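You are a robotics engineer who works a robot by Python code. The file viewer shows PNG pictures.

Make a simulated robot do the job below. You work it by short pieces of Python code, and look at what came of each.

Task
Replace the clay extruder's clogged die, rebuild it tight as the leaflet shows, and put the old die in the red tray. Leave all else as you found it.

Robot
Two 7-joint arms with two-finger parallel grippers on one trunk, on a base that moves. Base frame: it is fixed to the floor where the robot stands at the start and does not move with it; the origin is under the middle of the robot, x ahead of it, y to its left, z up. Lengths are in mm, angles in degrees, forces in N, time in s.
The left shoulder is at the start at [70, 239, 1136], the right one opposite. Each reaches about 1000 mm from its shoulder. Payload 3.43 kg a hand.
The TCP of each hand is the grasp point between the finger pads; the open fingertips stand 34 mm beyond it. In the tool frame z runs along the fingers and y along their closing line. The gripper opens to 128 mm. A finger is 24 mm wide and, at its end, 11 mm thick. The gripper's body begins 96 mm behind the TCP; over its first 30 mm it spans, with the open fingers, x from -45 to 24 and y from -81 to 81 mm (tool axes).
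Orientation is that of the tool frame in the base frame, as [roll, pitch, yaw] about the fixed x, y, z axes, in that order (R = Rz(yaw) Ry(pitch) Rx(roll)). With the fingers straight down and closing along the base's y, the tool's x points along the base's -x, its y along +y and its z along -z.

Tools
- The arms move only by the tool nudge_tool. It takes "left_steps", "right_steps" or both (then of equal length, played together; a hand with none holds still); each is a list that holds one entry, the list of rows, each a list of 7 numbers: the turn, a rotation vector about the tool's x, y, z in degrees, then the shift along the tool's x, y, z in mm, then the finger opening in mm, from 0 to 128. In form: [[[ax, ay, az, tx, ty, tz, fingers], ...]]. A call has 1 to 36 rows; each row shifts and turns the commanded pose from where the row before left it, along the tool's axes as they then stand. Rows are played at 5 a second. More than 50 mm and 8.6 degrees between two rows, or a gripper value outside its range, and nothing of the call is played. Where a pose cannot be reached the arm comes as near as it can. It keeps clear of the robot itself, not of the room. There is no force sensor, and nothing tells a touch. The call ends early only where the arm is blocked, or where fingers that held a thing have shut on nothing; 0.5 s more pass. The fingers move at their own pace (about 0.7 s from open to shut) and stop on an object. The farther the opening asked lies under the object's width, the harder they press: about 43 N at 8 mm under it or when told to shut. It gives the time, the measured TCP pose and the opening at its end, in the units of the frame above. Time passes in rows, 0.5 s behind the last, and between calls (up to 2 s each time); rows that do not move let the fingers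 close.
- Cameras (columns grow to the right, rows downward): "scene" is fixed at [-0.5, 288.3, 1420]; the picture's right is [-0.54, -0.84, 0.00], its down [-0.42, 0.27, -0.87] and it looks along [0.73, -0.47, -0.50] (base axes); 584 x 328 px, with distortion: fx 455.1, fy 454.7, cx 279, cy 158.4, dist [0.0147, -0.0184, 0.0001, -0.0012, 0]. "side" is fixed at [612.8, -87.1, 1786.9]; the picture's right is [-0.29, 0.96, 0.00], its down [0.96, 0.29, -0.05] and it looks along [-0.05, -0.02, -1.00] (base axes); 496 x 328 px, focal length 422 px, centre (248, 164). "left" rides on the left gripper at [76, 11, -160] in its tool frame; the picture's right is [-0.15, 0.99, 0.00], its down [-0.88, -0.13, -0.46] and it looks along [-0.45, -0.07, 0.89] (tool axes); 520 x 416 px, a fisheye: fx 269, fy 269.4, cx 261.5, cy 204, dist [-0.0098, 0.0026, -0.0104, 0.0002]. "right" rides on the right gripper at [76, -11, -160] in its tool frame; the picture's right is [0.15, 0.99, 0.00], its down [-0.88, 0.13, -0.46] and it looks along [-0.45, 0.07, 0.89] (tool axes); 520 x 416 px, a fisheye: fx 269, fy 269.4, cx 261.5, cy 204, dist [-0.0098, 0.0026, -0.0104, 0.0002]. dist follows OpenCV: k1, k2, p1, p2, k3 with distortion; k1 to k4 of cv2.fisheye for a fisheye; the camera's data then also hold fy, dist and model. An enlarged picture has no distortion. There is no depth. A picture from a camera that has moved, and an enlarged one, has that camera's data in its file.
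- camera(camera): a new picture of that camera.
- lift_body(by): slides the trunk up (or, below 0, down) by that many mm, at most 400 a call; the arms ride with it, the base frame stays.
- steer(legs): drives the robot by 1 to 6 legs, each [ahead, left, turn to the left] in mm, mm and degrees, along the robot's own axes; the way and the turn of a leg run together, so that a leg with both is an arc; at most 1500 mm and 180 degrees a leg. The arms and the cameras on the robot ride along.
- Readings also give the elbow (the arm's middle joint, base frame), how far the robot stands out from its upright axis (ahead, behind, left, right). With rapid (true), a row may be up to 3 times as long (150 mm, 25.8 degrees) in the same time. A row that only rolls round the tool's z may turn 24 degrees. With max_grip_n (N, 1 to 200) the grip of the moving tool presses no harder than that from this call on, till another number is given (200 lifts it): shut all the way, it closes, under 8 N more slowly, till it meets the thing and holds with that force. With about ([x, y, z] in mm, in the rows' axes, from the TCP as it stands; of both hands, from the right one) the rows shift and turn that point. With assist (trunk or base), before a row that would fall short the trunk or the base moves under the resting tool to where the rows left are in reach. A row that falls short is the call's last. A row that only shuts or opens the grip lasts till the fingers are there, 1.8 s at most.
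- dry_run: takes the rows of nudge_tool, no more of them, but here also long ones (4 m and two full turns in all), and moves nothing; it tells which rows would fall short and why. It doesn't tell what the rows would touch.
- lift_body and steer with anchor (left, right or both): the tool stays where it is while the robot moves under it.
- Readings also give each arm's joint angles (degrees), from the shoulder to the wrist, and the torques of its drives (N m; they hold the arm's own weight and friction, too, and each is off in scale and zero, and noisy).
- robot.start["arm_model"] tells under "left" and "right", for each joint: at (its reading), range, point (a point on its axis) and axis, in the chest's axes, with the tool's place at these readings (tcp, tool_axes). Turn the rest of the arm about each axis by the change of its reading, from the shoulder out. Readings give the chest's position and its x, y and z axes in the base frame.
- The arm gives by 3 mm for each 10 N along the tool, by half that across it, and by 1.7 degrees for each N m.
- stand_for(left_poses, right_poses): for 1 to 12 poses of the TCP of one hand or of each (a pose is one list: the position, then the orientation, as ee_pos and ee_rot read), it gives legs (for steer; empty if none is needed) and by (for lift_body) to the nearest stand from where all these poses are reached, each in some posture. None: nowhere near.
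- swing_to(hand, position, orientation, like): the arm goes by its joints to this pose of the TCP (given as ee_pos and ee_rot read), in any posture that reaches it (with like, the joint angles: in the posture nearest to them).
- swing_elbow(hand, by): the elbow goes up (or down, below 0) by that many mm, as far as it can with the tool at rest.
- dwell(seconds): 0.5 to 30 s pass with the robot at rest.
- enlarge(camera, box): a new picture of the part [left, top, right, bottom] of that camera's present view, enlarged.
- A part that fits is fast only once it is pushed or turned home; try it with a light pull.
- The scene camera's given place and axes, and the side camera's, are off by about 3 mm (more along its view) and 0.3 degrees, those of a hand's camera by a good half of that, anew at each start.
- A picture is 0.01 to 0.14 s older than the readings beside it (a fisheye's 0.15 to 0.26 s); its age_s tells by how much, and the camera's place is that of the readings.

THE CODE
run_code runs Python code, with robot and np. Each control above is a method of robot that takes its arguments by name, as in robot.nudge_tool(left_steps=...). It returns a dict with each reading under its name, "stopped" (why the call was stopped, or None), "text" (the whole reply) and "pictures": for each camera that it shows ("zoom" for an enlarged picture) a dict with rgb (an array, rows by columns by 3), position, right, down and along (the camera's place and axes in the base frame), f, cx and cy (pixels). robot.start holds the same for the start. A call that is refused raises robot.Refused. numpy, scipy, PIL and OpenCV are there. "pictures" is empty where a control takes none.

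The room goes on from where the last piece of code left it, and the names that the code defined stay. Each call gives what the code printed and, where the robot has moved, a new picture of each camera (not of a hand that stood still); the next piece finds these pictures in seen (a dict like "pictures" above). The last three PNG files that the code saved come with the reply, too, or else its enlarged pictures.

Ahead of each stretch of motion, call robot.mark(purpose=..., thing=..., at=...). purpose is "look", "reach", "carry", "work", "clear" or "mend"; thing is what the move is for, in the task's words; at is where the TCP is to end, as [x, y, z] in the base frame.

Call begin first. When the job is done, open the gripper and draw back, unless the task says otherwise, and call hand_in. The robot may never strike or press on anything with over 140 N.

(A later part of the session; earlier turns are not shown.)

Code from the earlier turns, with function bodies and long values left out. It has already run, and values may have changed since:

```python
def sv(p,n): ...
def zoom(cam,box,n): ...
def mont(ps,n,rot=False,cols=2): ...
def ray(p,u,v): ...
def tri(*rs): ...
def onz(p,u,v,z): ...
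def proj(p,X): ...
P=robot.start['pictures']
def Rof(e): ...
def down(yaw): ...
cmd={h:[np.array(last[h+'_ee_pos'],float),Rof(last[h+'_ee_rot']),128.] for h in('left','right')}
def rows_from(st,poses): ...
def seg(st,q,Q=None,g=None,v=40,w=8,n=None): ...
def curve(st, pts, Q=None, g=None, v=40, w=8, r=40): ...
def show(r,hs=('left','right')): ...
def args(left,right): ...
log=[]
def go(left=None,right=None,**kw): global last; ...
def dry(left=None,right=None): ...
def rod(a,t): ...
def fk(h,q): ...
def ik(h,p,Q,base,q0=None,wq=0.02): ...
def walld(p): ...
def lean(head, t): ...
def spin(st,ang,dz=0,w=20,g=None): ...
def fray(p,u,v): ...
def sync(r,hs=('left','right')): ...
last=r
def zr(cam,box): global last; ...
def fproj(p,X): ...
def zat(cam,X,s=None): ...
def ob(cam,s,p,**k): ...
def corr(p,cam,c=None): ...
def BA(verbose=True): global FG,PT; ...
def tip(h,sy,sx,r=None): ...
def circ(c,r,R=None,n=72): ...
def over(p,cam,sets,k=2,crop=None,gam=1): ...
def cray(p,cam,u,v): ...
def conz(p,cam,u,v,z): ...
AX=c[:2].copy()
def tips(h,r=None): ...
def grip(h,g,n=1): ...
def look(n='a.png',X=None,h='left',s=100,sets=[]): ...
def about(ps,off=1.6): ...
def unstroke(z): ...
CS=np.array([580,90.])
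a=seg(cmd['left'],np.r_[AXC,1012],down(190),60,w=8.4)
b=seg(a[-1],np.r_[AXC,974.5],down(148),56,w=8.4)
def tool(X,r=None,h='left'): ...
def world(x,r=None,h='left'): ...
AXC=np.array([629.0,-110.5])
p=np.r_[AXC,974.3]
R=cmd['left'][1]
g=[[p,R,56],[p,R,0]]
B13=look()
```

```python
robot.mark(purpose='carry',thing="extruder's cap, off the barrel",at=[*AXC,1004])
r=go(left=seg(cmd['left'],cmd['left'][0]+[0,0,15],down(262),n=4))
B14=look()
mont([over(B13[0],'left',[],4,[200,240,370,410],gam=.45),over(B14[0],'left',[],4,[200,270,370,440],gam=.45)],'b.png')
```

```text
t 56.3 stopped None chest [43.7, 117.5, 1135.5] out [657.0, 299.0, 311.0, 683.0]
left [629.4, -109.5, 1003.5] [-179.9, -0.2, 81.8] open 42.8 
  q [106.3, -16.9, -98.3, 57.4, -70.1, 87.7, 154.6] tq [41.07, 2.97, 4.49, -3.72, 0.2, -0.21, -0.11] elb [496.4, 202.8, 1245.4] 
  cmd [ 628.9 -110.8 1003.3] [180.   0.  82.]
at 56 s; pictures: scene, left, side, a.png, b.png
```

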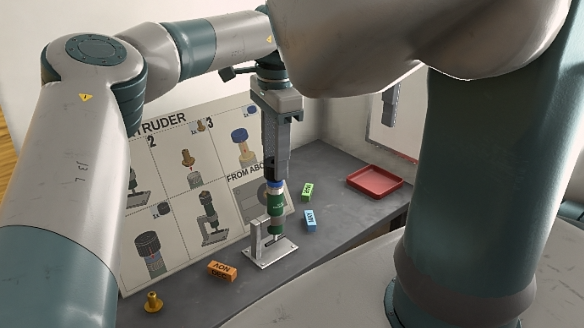

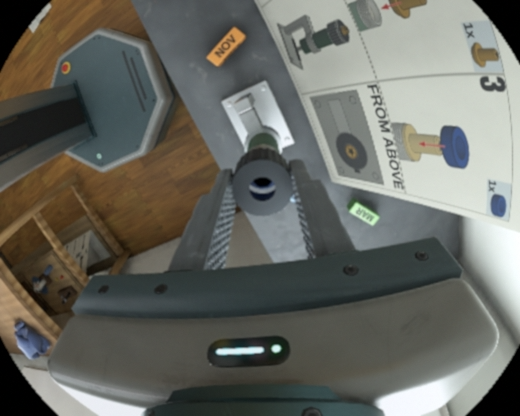

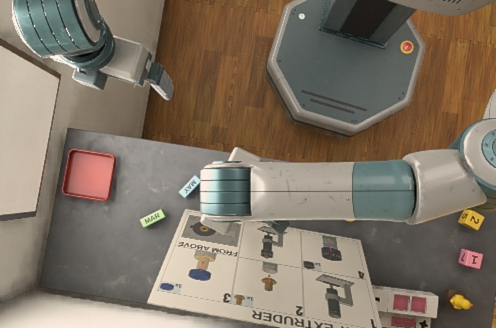

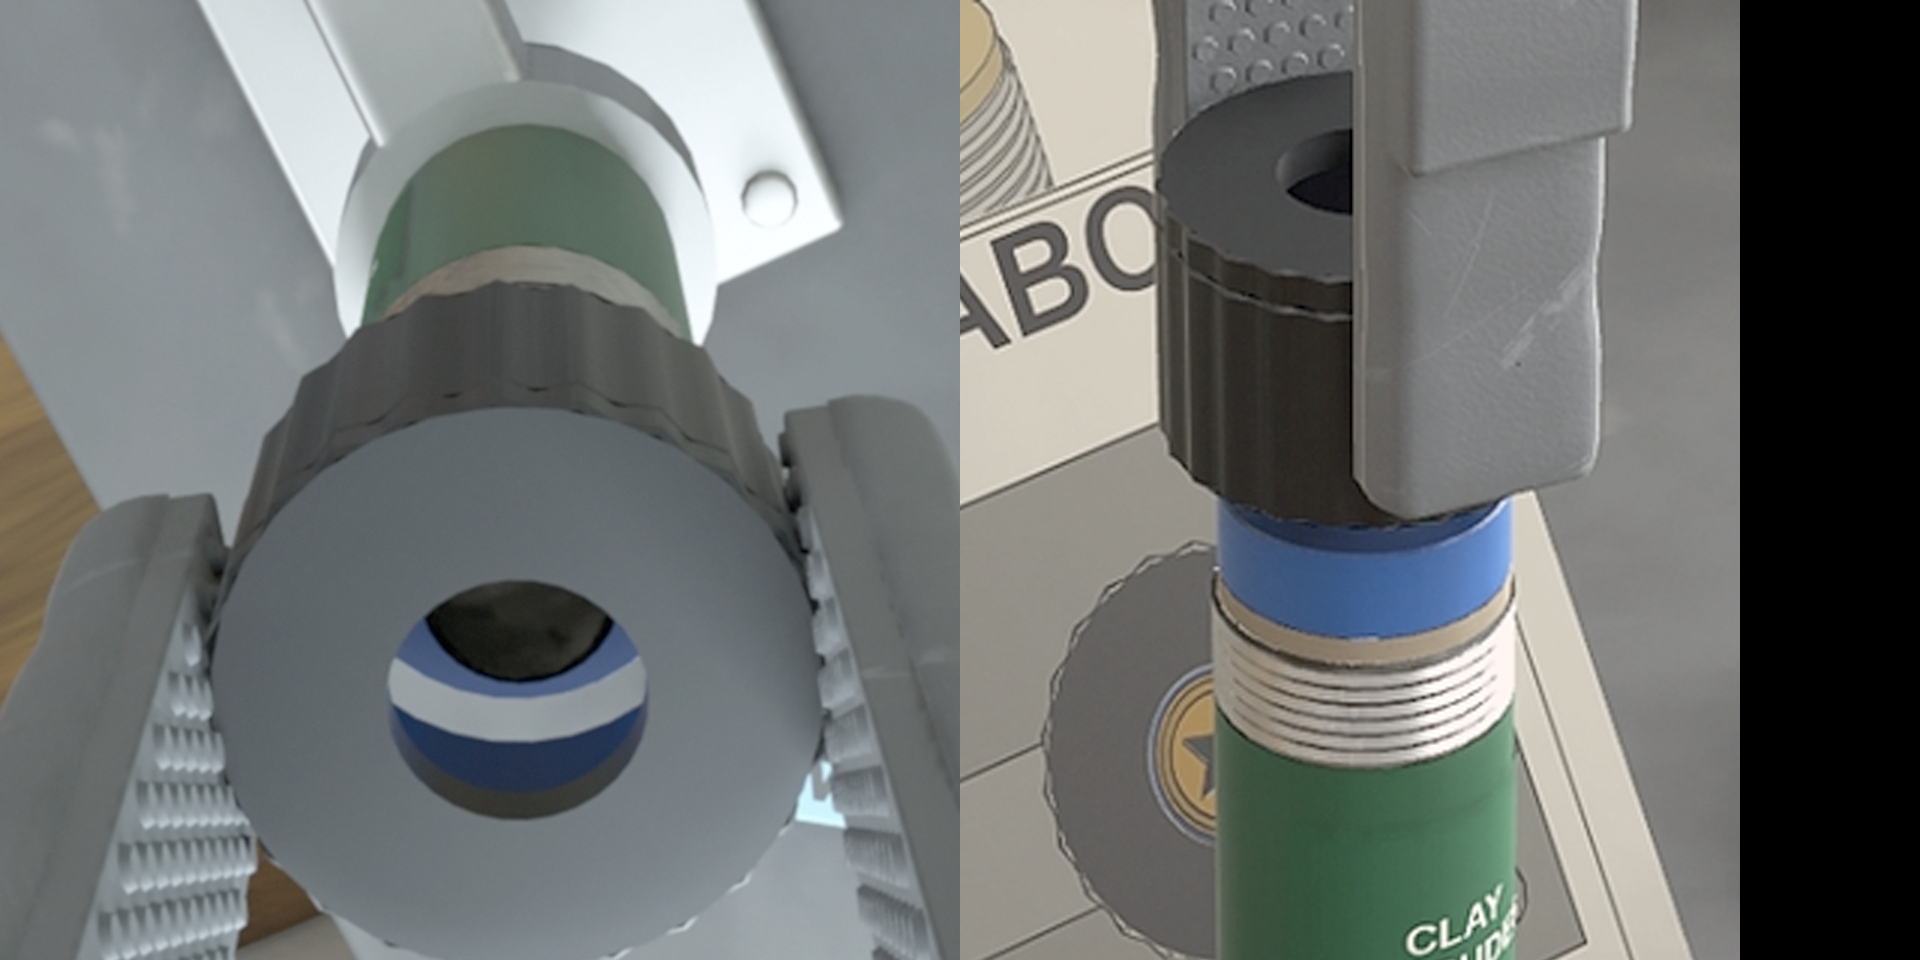

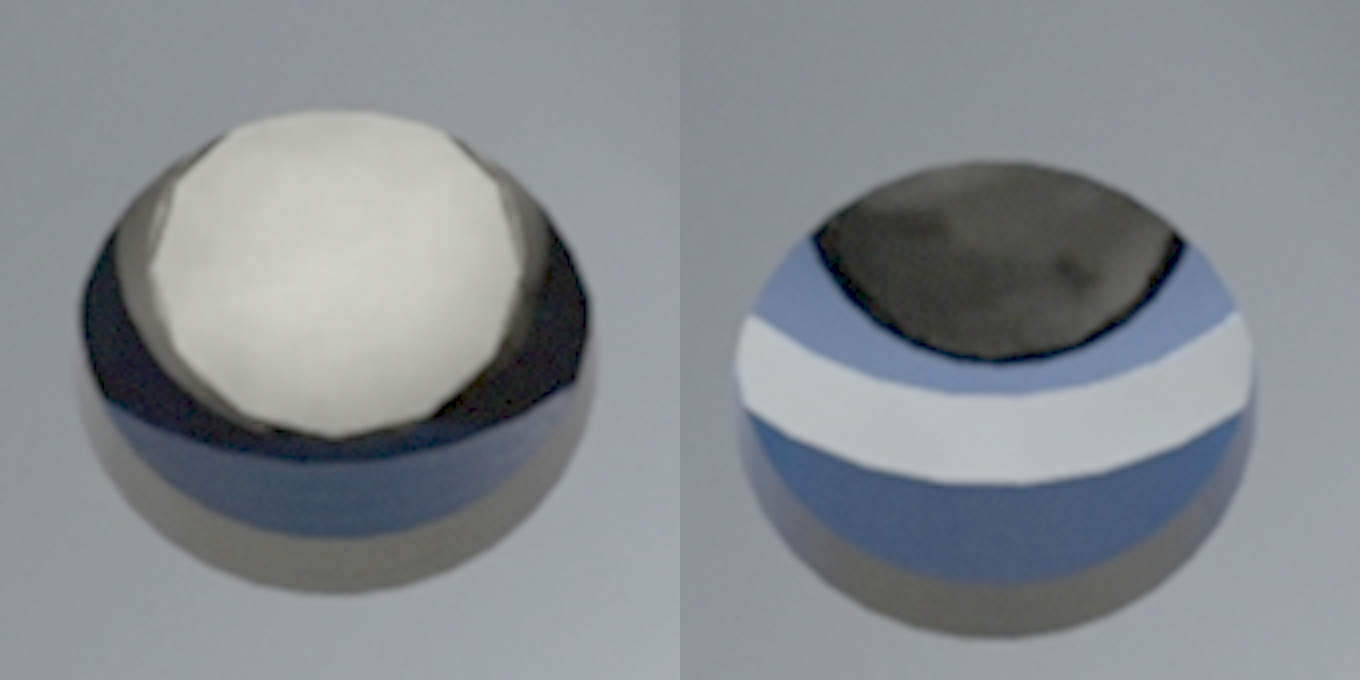

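```python
def zat(cam,X,s=None):
    if cam in('left','right'):
        p=robot.camera(camera=cam)['pictures'][cam];u,v=fproj(p,X);w=h=s or 87;W,H=520,416
    else:
        u,v=proj(P[cam],X);w=s or(97 if cam=='scene' else 83);W,H=(584 if cam=='scene' else 496),328;h=w*H/W
    u=np.clip(u,w/2,W-w/2);v=np.clip(v,h/2,H-h/2)
    return zr(cam,[int(round(x)) for x in(u-w/2,v-h/2,u+w/2,v+h/2)])
robot.mark(purpose='carry',thing="extruder's cap, to a free spot on the table",at=[*CS,822])
a=seg(cmd['left'],cmd['left'][0]+[0,0,12],n=2)
b=curve(a[-1],[np.r_[AXC,1035],[592,40,1020],np.r_[CS,900],np.r_[CS,830]],down(238),v=42,r=50)
r=go(left=a+b)
E=[zat('scene',np.r_[AX,945]),zat('side',np.r_[AX,950]),zat('scene',np.r_[CS,800]),zat('left',np.r_[CS,800],140)]
mont([over(E[0],'scene',[],3,[160,0,420,320],gam=.8),over(E[1],'side',[],3,[120,0,380,320]),over(E[2],'scene',[],3,[160,0,420,320],gam=.7),over(E[3],'left',[],2,[60,20,450,500],gam=.8)],'a.png')
```

```text
t 59.5 stopped None chest [43.6, 119.5, 1136.1] out [613.0, 299.0, 358.0, 682.0]
left [580.1, 92.2, 830.5] [179.9, -0.1, 57.7] open 42.8 
  q [94.9, 11.5, -106.9, 101.0, -88.6, 73.4, 146.5] tq [39.88, 0.08, 5.36, -0.26, 0.0, -0.37, -0.18] elb [532.4, 415.2, 1166.0] 
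  cmd [580.  90. 830.] [180.   0.  58.]
at 59 s; pictures: scene, left, side, a.png
```

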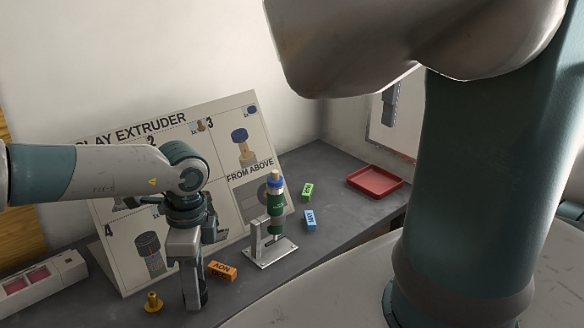

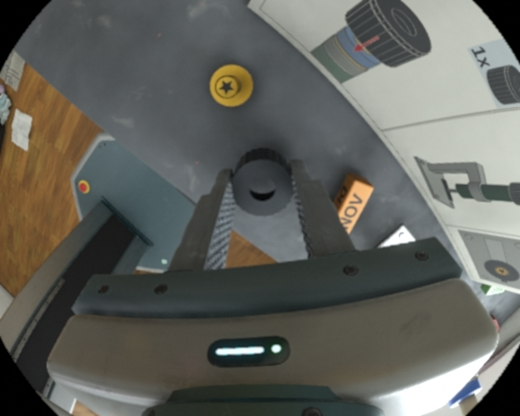

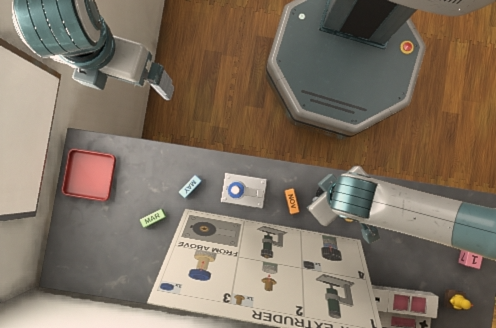

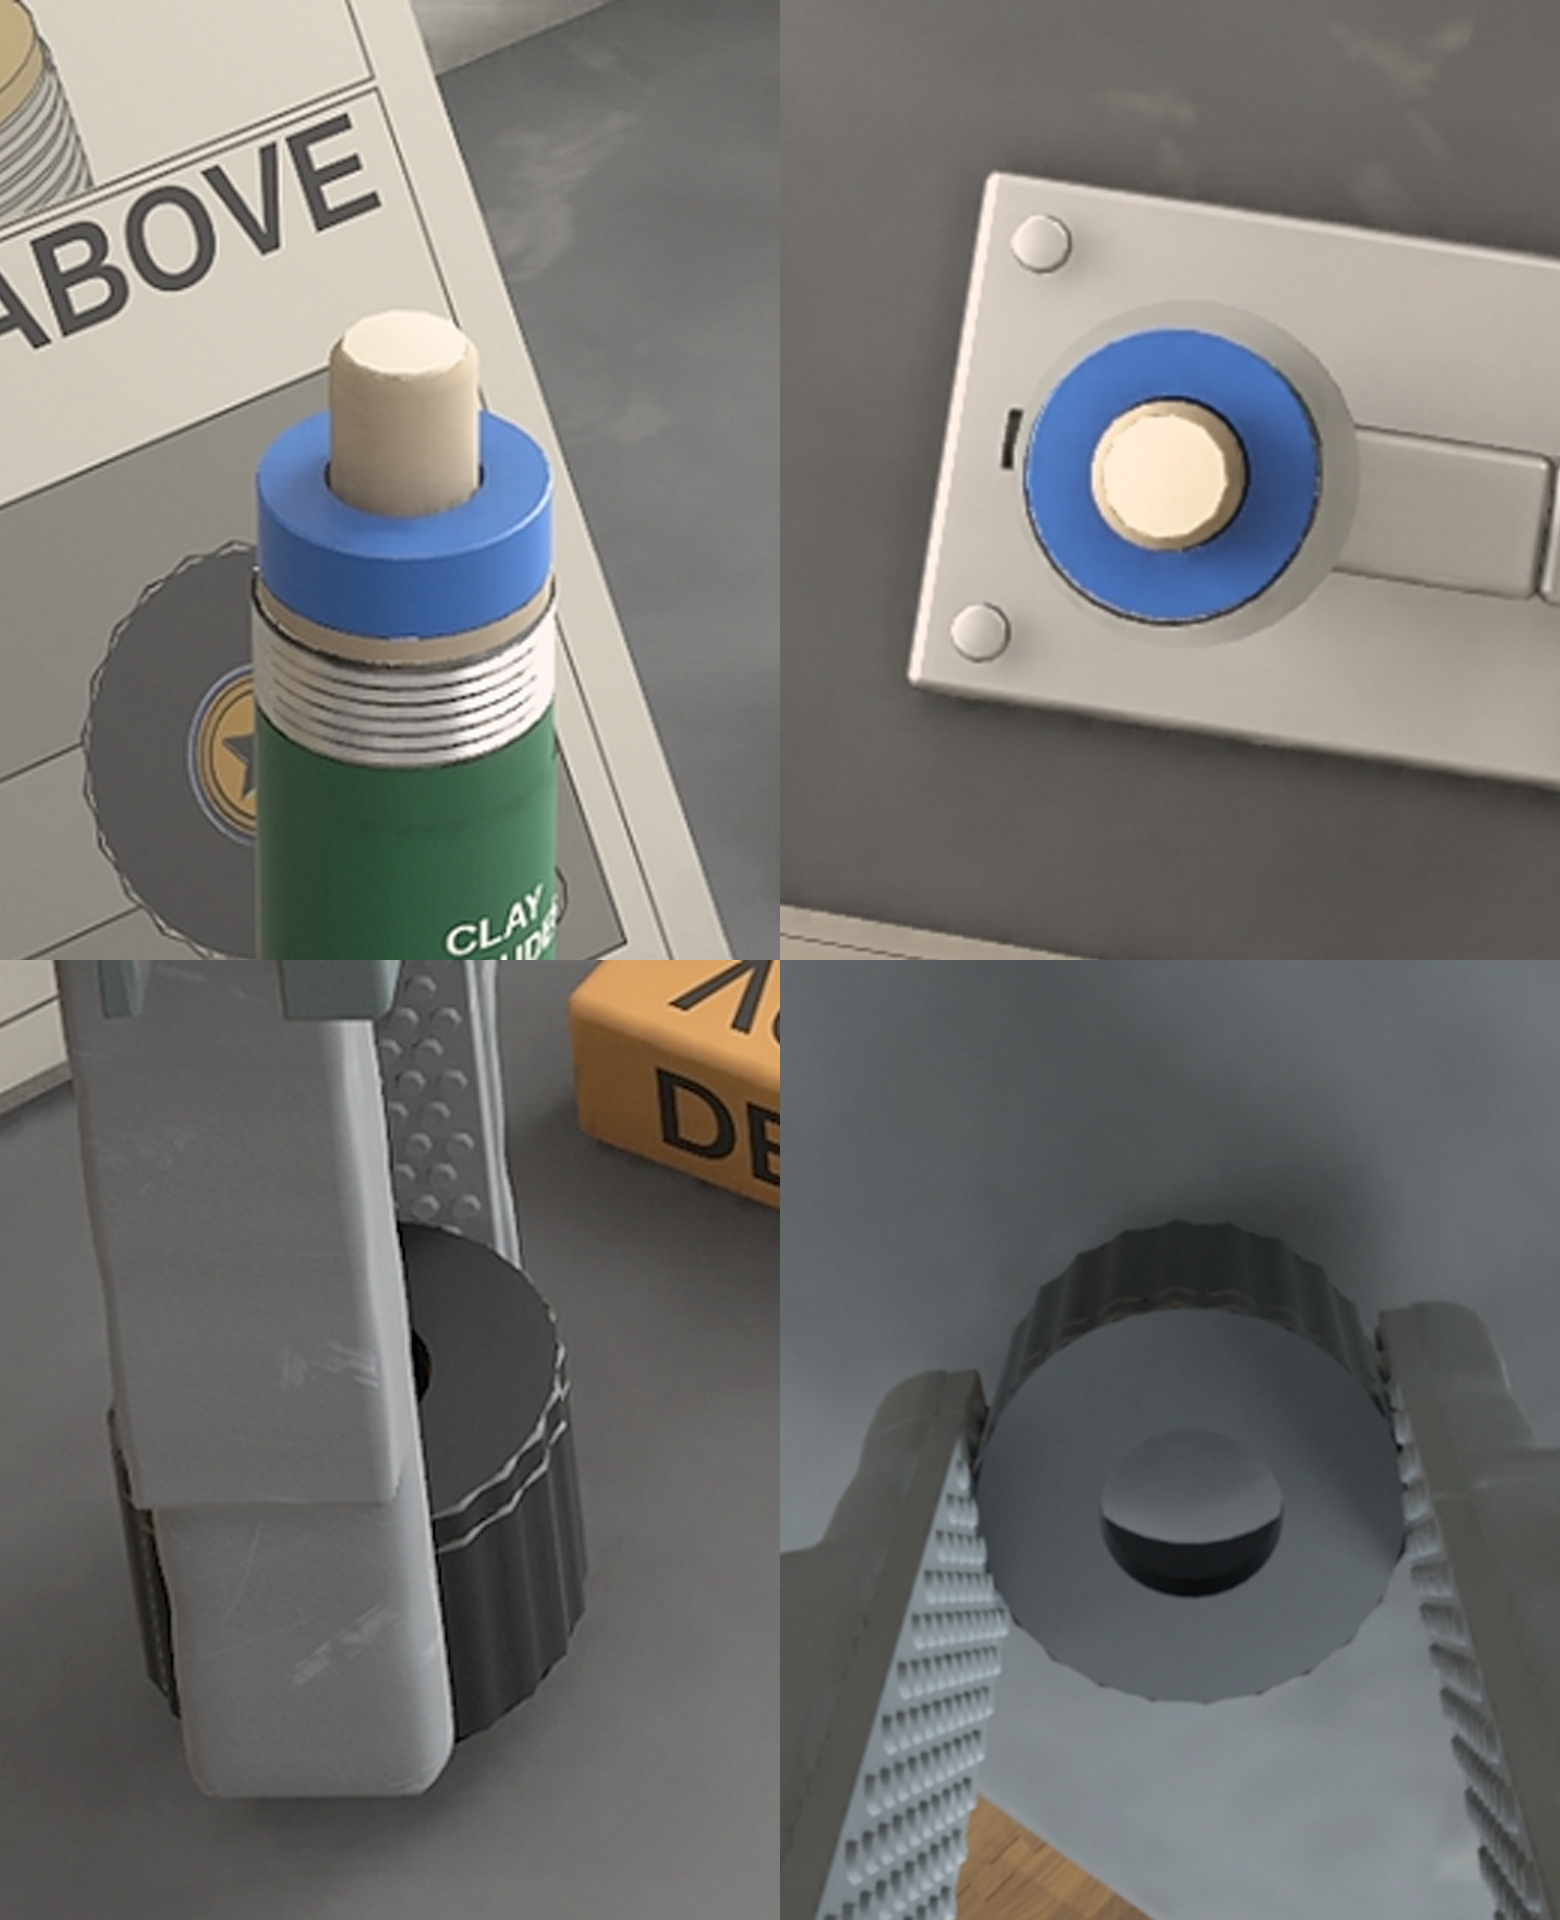

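```python
N1=zat('left',[608,159.5,805]);N1c=cmd['left'][0].copy()
FA=zr('side',[170,205,253,260])
r=go(left=seg(cmd['left'],np.r_[CS,820.5],n=3))
E2=zat('scene',np.r_[CS,800])
mont([over(N1,'left',[],3,[120,120,400,400]),over(FA,'side',[],3,[60,50,440,270]),over(E[2],'scene',[],3,[160,0,420,320],gam=.7),over(E2,'scene',[],3,[160,0,420,320],gam=.7)],'a.png')
```

```text
t 60.4 stopped None chest [43.5, 119.4, 1136.1] out [614.0, 299.0, 357.0, 682.0]
left [580.1, 90.2, 822.2] [179.9, -0.1, 57.7] open 42.8 
  q [94.2, 11.3, -107.3, 100.7, -89.3, 73.0, 146.6] tq [39.54, -1.08, 5.13, -0.66, 0.05, -0.29, -0.09] elb [535.3, 411.6, 1154.8] 
  cmd [580.   90.  820.5] [180.   0.  58.]
at 60 s; pictures: scene, left, side
```

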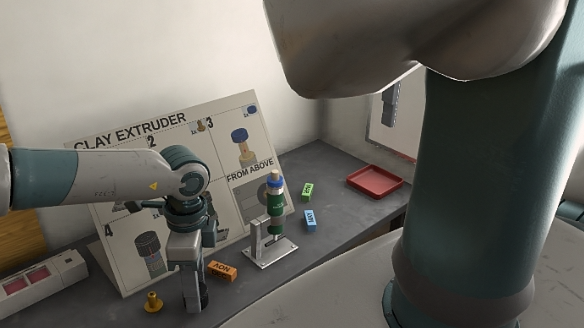

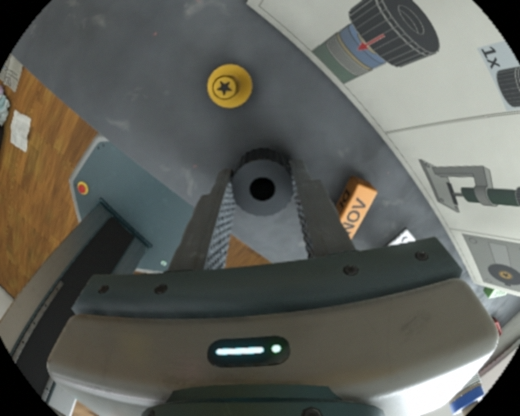

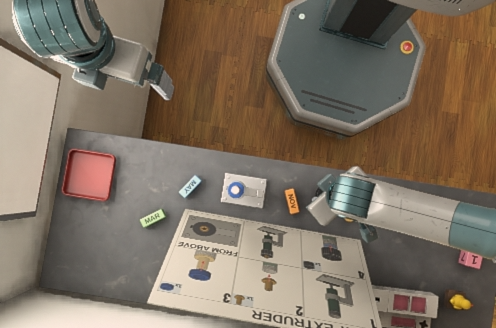

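View /workdir/runs/start0/a.png

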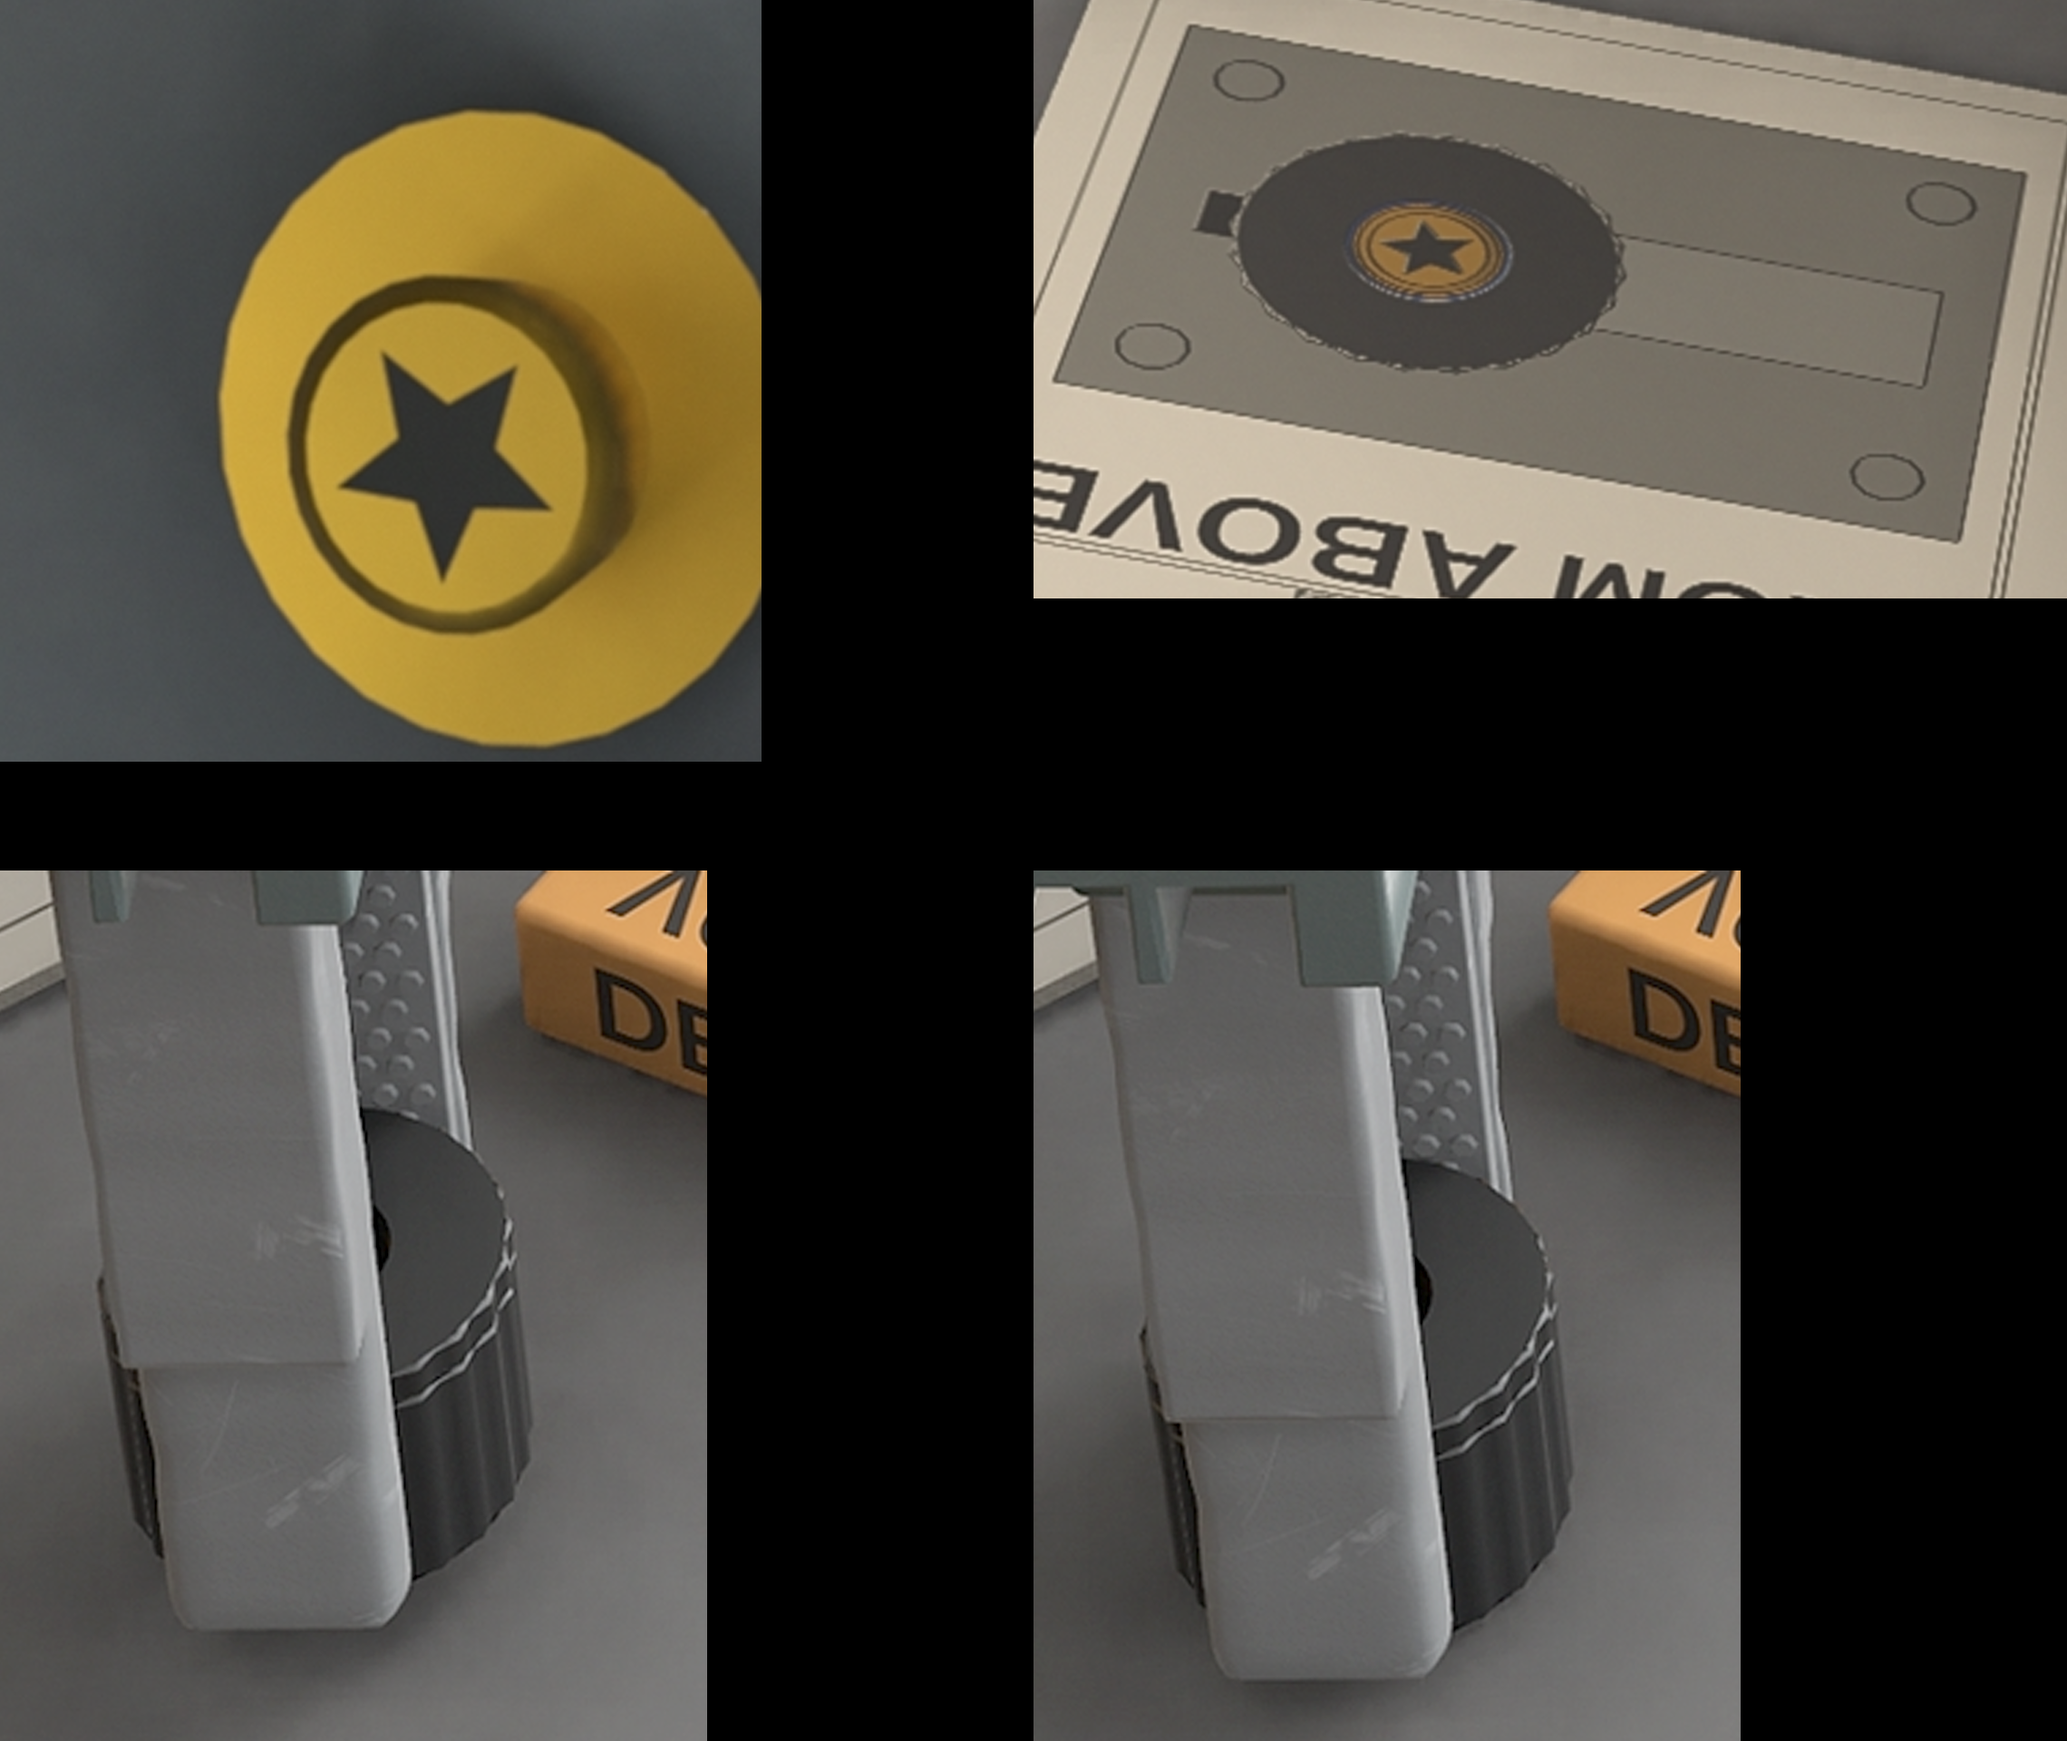

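```python
robot.mark(purpose='clear',thing="extruder's cap",at=[*CS,880])
g=grip('left',54)
r=go(left=g)
AXC=np.array([628.9,-110.8])
robot.mark(purpose='reach',thing="blue ring on the old die",at=[*AXC,980])
b=curve(cmd['left'],[np.r_[CS,910],[592,40,1030],np.r_[AXC,1040],np.r_[AXC,979.6]],down(238),46,v=42,r=36)
r=go(left=b)
cnt=[0]
def nm():
    cnt[0]+=1;return f'v{cnt[0]}.png'
B15=look(nm())
```

```text
t 60.9 stopped None chest [43.6, 119.4, 1136.0] out [614.0, 299.0, 355.0, 682.0]
left [580.2, 89.8, 820.5] [180.0, -0.2, 57.7] open 53.7 
  q [94.1, 11.2, -107.4, 100.6, -89.3, 73.1, 146.6] tq [39.98, -0.82, 5.52, -0.04, 0.07, -0.34, -0.08] elb [535.7, 411.6, 1157.5] 
  cmd [580.   90.  820.5] [180.   0.  58.]
t 63.9 stopped None chest [44.5, 117.5, 1135.6] out [662.0, 299.0, 311.0, 684.0]
left [627.3, -111.8, 979.6] [-179.9, -0.3, 57.9] open 47.6 
  q [103.2, -16.6, -97.2, 58.7, -73.7, 87.4, 132.0] tq [39.58, 3.1, 4.12, -2.36, 0.02, -0.36, -0.07] elb [502.2, 204.5, 1225.0] 
  cmd [ 628.9 -110.8  979.6] [180.   0.  58.]
at 64 s; pictures: scene, left, side, v1.png
```

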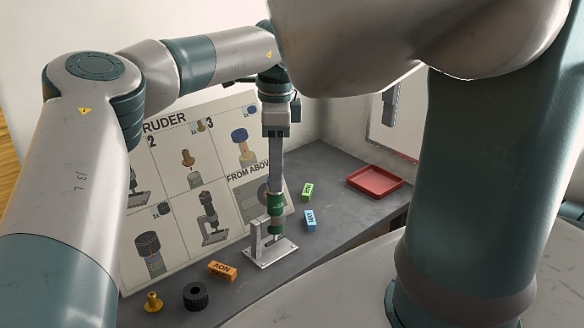

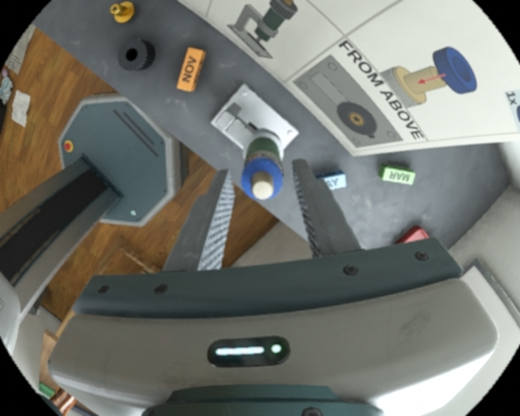

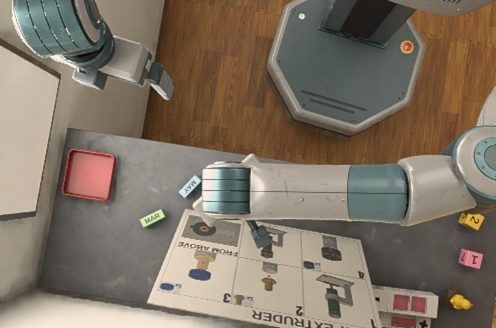

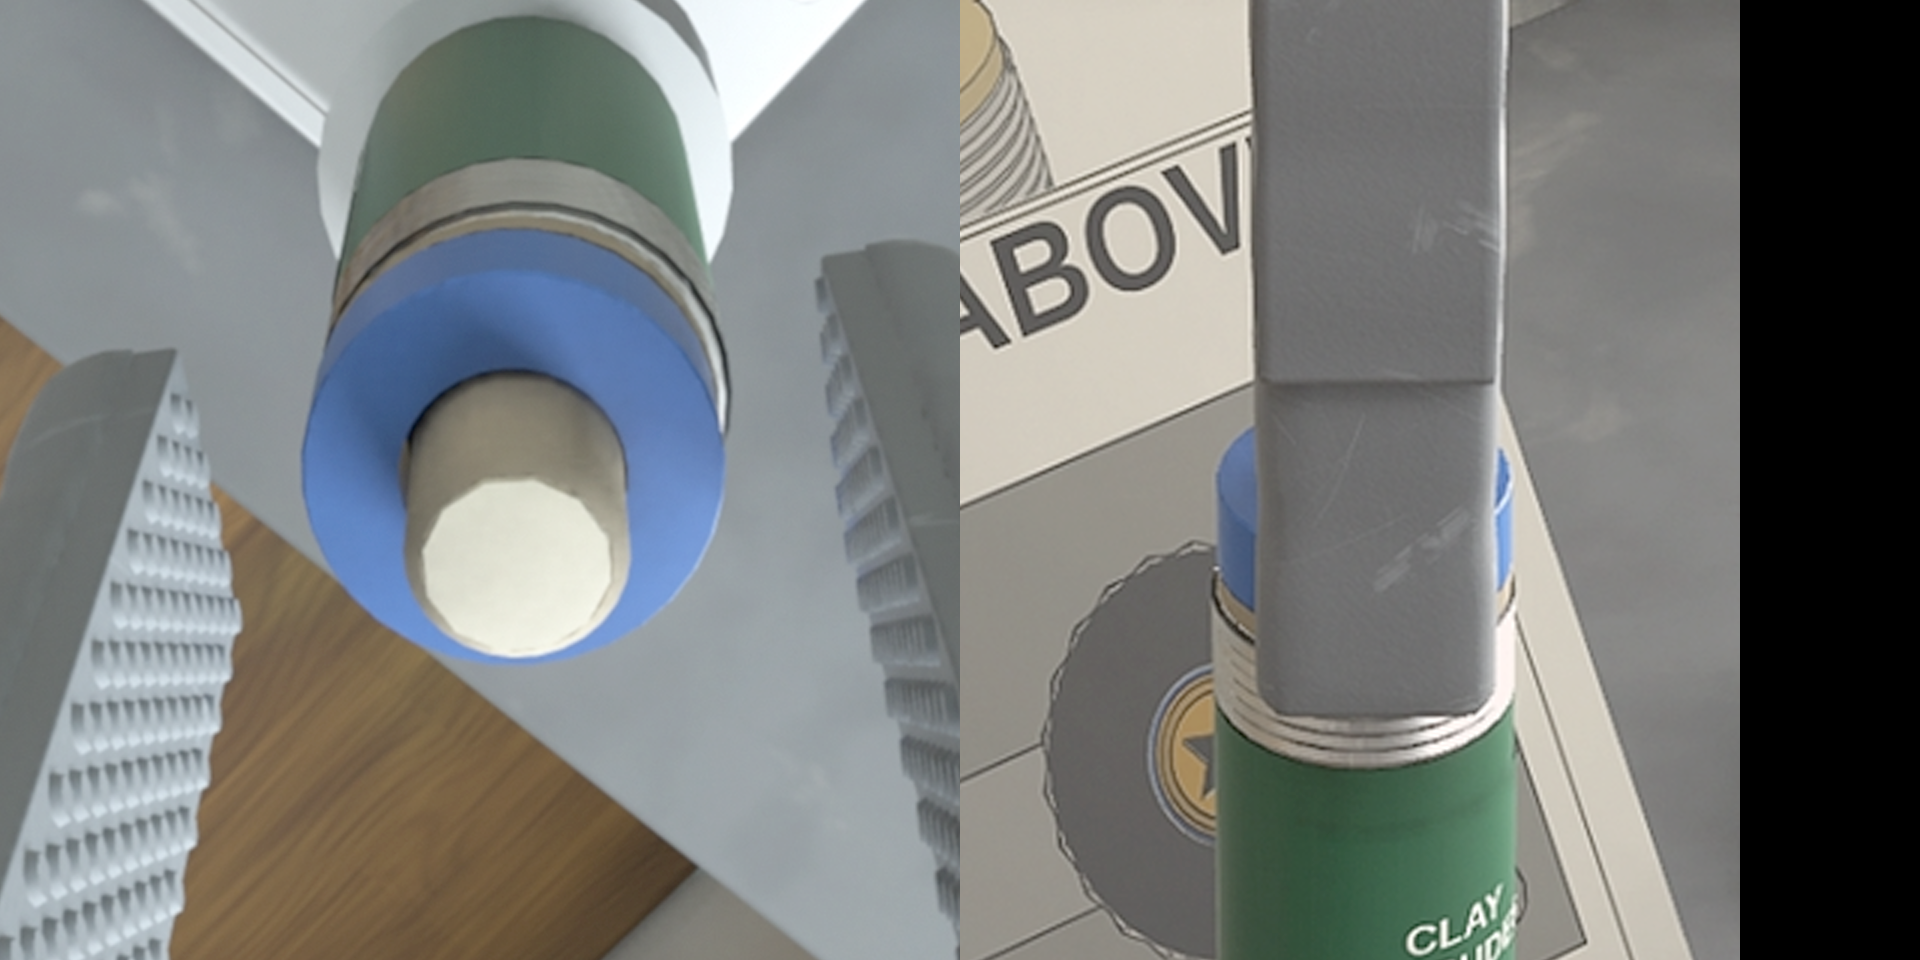

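```python
p=cmd['left'][0]+[.5,.8,0];R=cmd['left'][1]
r=go(left=[[p,R,46],[p,R,0]],max_grip_n=16)
B16=look(nm());RINGCMD=p.copy()
robot.mark(purpose='carry',thing="blue ring, off the old die",at=list(p+[0,0,32]))
r=go(left=seg(cmd['left'],p+[0,0,32],n=6))
B17=look(nm())
```

```text
t 66.4 stopped None chest [44.6, 117.8, 1135.5] out [662.0, 299.0, 311.0, 683.0]
left [629.0, -109.2, 979.5] [179.9, -0.3, 57.9] open 30.7 
  q [103.2, -16.4, -97.3, 59.0, -73.8, 87.2, 132.1] tq [40.69, 2.45, 4.07, -2.99, 0.08, -0.3, -0.12] elb [502.0, 209.6, 1225.7] 
  cmd [ 629.4 -110.   979.6] [180.   0.  58.]
t 68.3 stopped None chest [44.7, 117.8, 1135.5] out [663.0, 299.0, 311.0, 683.0]
left [629.2, -109.0, 1010.0] [-179.8, -0.2, 57.9] open 30.7 
  q [105.6, -16.8, -95.6, 57.0, -72.1, 89.8, 130.8] tq [40.16, 2.82, 4.2, -3.29, 0.2, -0.19, -0.08] elb [497.1, 205.7, 1240.9] 
  cmd [ 629.4 -110.  1011.6] [180.   0.  58.]
at 68 s; pictures: scene, left, side, v2.png, v3.png
```

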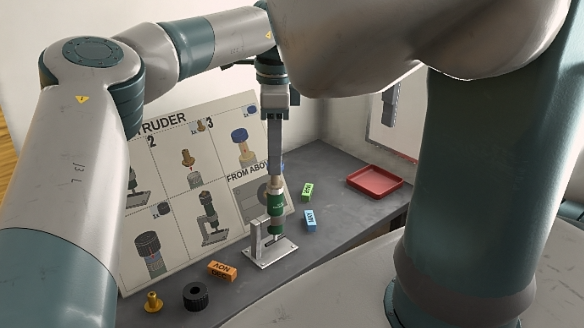

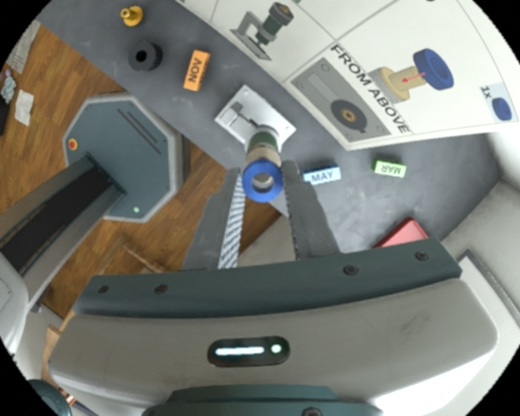

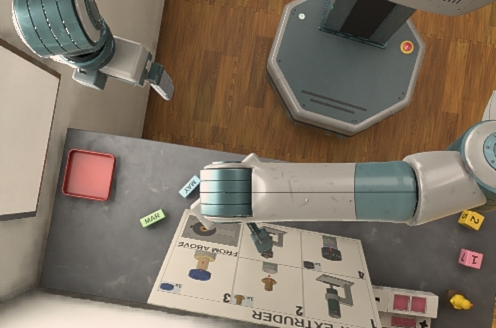

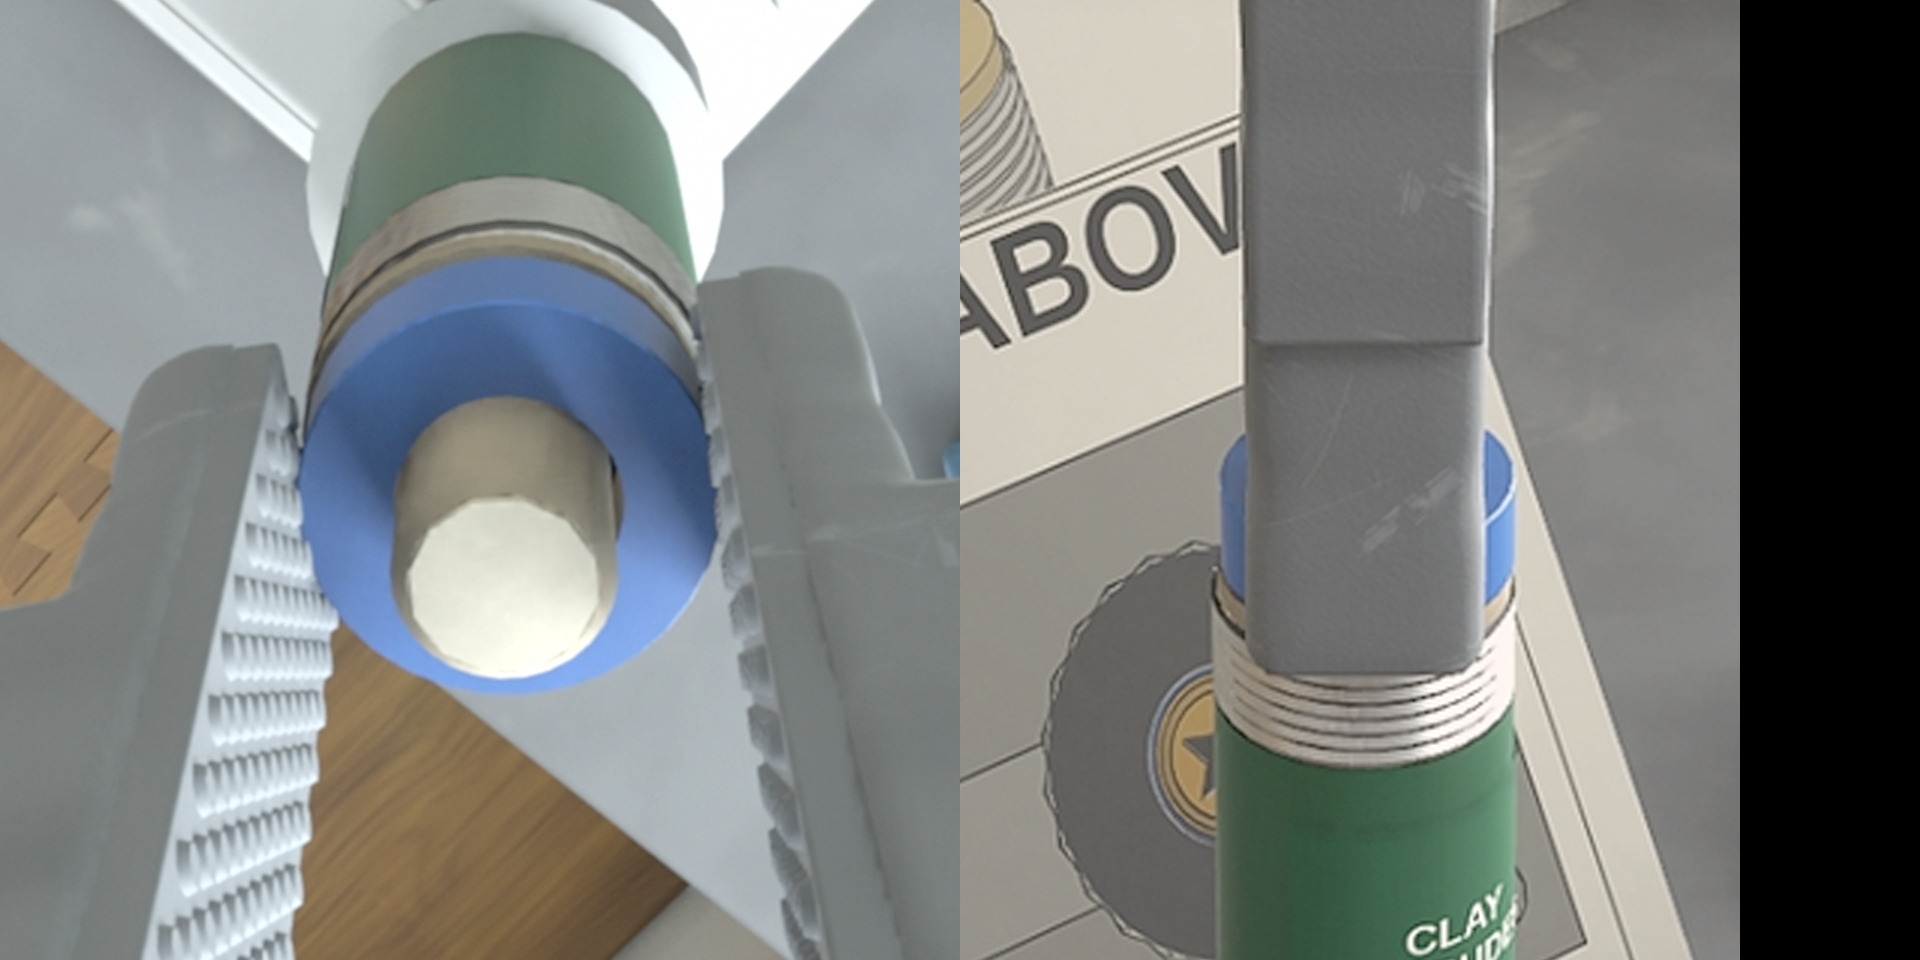

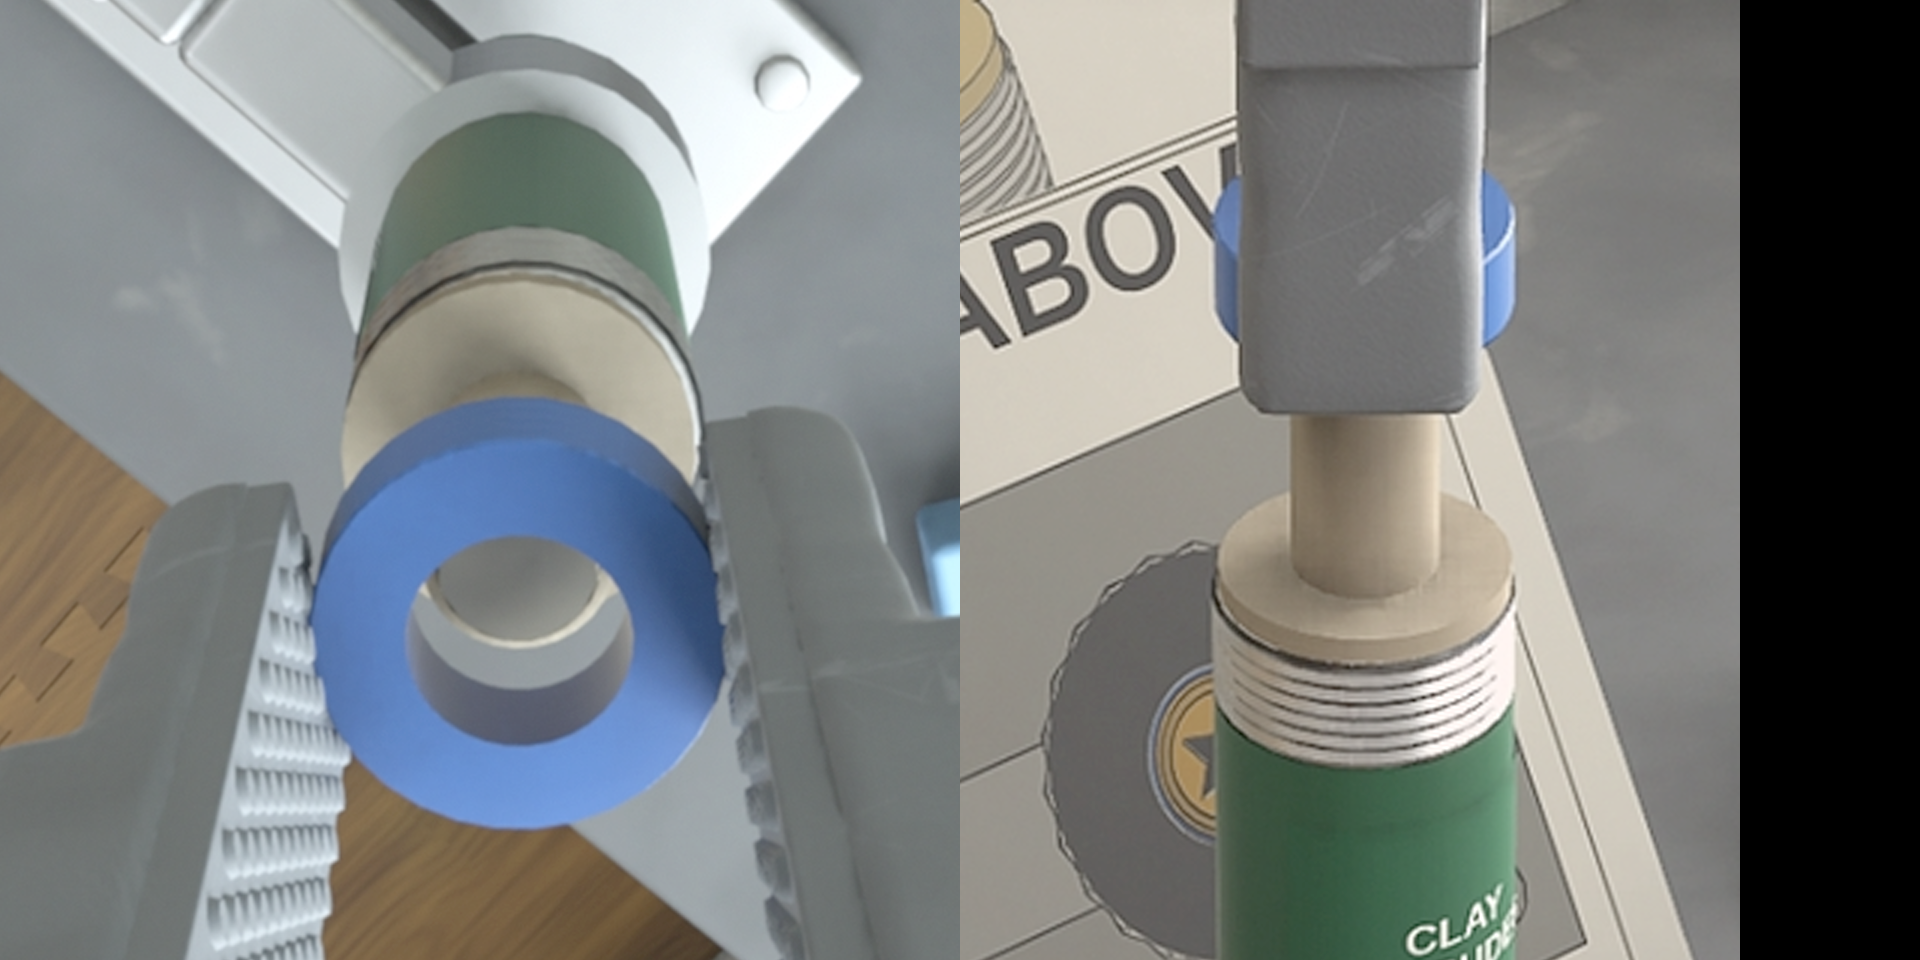

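```python
cmd['right']=[np.mean([l['right_ee_pos'] for l in log[-8:]],axis=0),Rof(last['right_ee_rot']),128.]
print(cmd['right'][0])
RS=np.array([562,228.]);QR=lean(50,28);zR=QR.apply([0,0,1])
OG=np.array([629,-110,960.3])-24*zR
Lp=curve(cmd['left'],[np.r_[RINGCMD[:2],1028],[585,90,1010],np.r_[RS,880],np.r_[RS,823]],None,v=42,r=45)
Lp+=seg(Lp[-1],np.r_[RS,817.0],n=2)
Rp=grip('right',128,4)+curve(cmd['right'],[OG-60*zR+[0,0,8],OG+[0,0,8]],QR,40,v=35,w=7)
print(len(Lp),len(Rp))
d=dry(left=Lp,right=Rp)
if 'every row' in d['text']:
    robot.mark(purpose='carry',thing="blue ring to the table; right hand reaches for the old die",at=[*RS,817])
    r=go(left=Lp,right=Rp)
G=[zat('scene',np.r_[AX,955]),zat('side',np.r_[AX,950]),zat('right',np.r_[AX,955],100),zat('left',np.r_[RS,790],100)]
mont([over(G[0],'scene',[tips('right')],3,[160,0,420,320],gam=.8),over(G[1],'side',[tips('right')],3,[120,0,380,320]),over(G[2],'right',[],2,[60,20,450,500],gam=.8),over(G[3],'left',[],2,[60,20,450,500],gam=.8)],nm())
```

```text
[ 501.3 -332.9 1112.9]
15 15
every row is in reach
t 73.5 stopped None chest [44.8, 120.1, 1133.5] out [622.0, 299.0, 500.0, 641.0]
left [563.4, 229.7, 815.8] [-179.7, -0.1, 57.9] open 30.7 
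  q [94.7, 29.7, -109.3, 114.4, -93.3, 73.1, 142.5] tq [38.41, -1.65, 5.28, 0.02, 0.21, -0.22, -0.18] elb [498.1, 544.4, 1157.3] 
  cmd [562. 228. 817.] [180.   0.  58.]
right [622.1, -118.0, 991.5] [180.0, 28.1, -130.0] open 40.2 
  q [-44.4, 130.2, 39.4, 119.6, 106.8, -38.7, 4.7] tq [17.99, 8.17, 8.51, -2.96, -0.1, 0.42, -0.1] elb [331.0, -434.4, 1324.8] 
  cmd [ 621.8 -118.6  989.5] [-180.   28. -130.]
at 74 s; pictures: scene, right, left, side, v4.png
```

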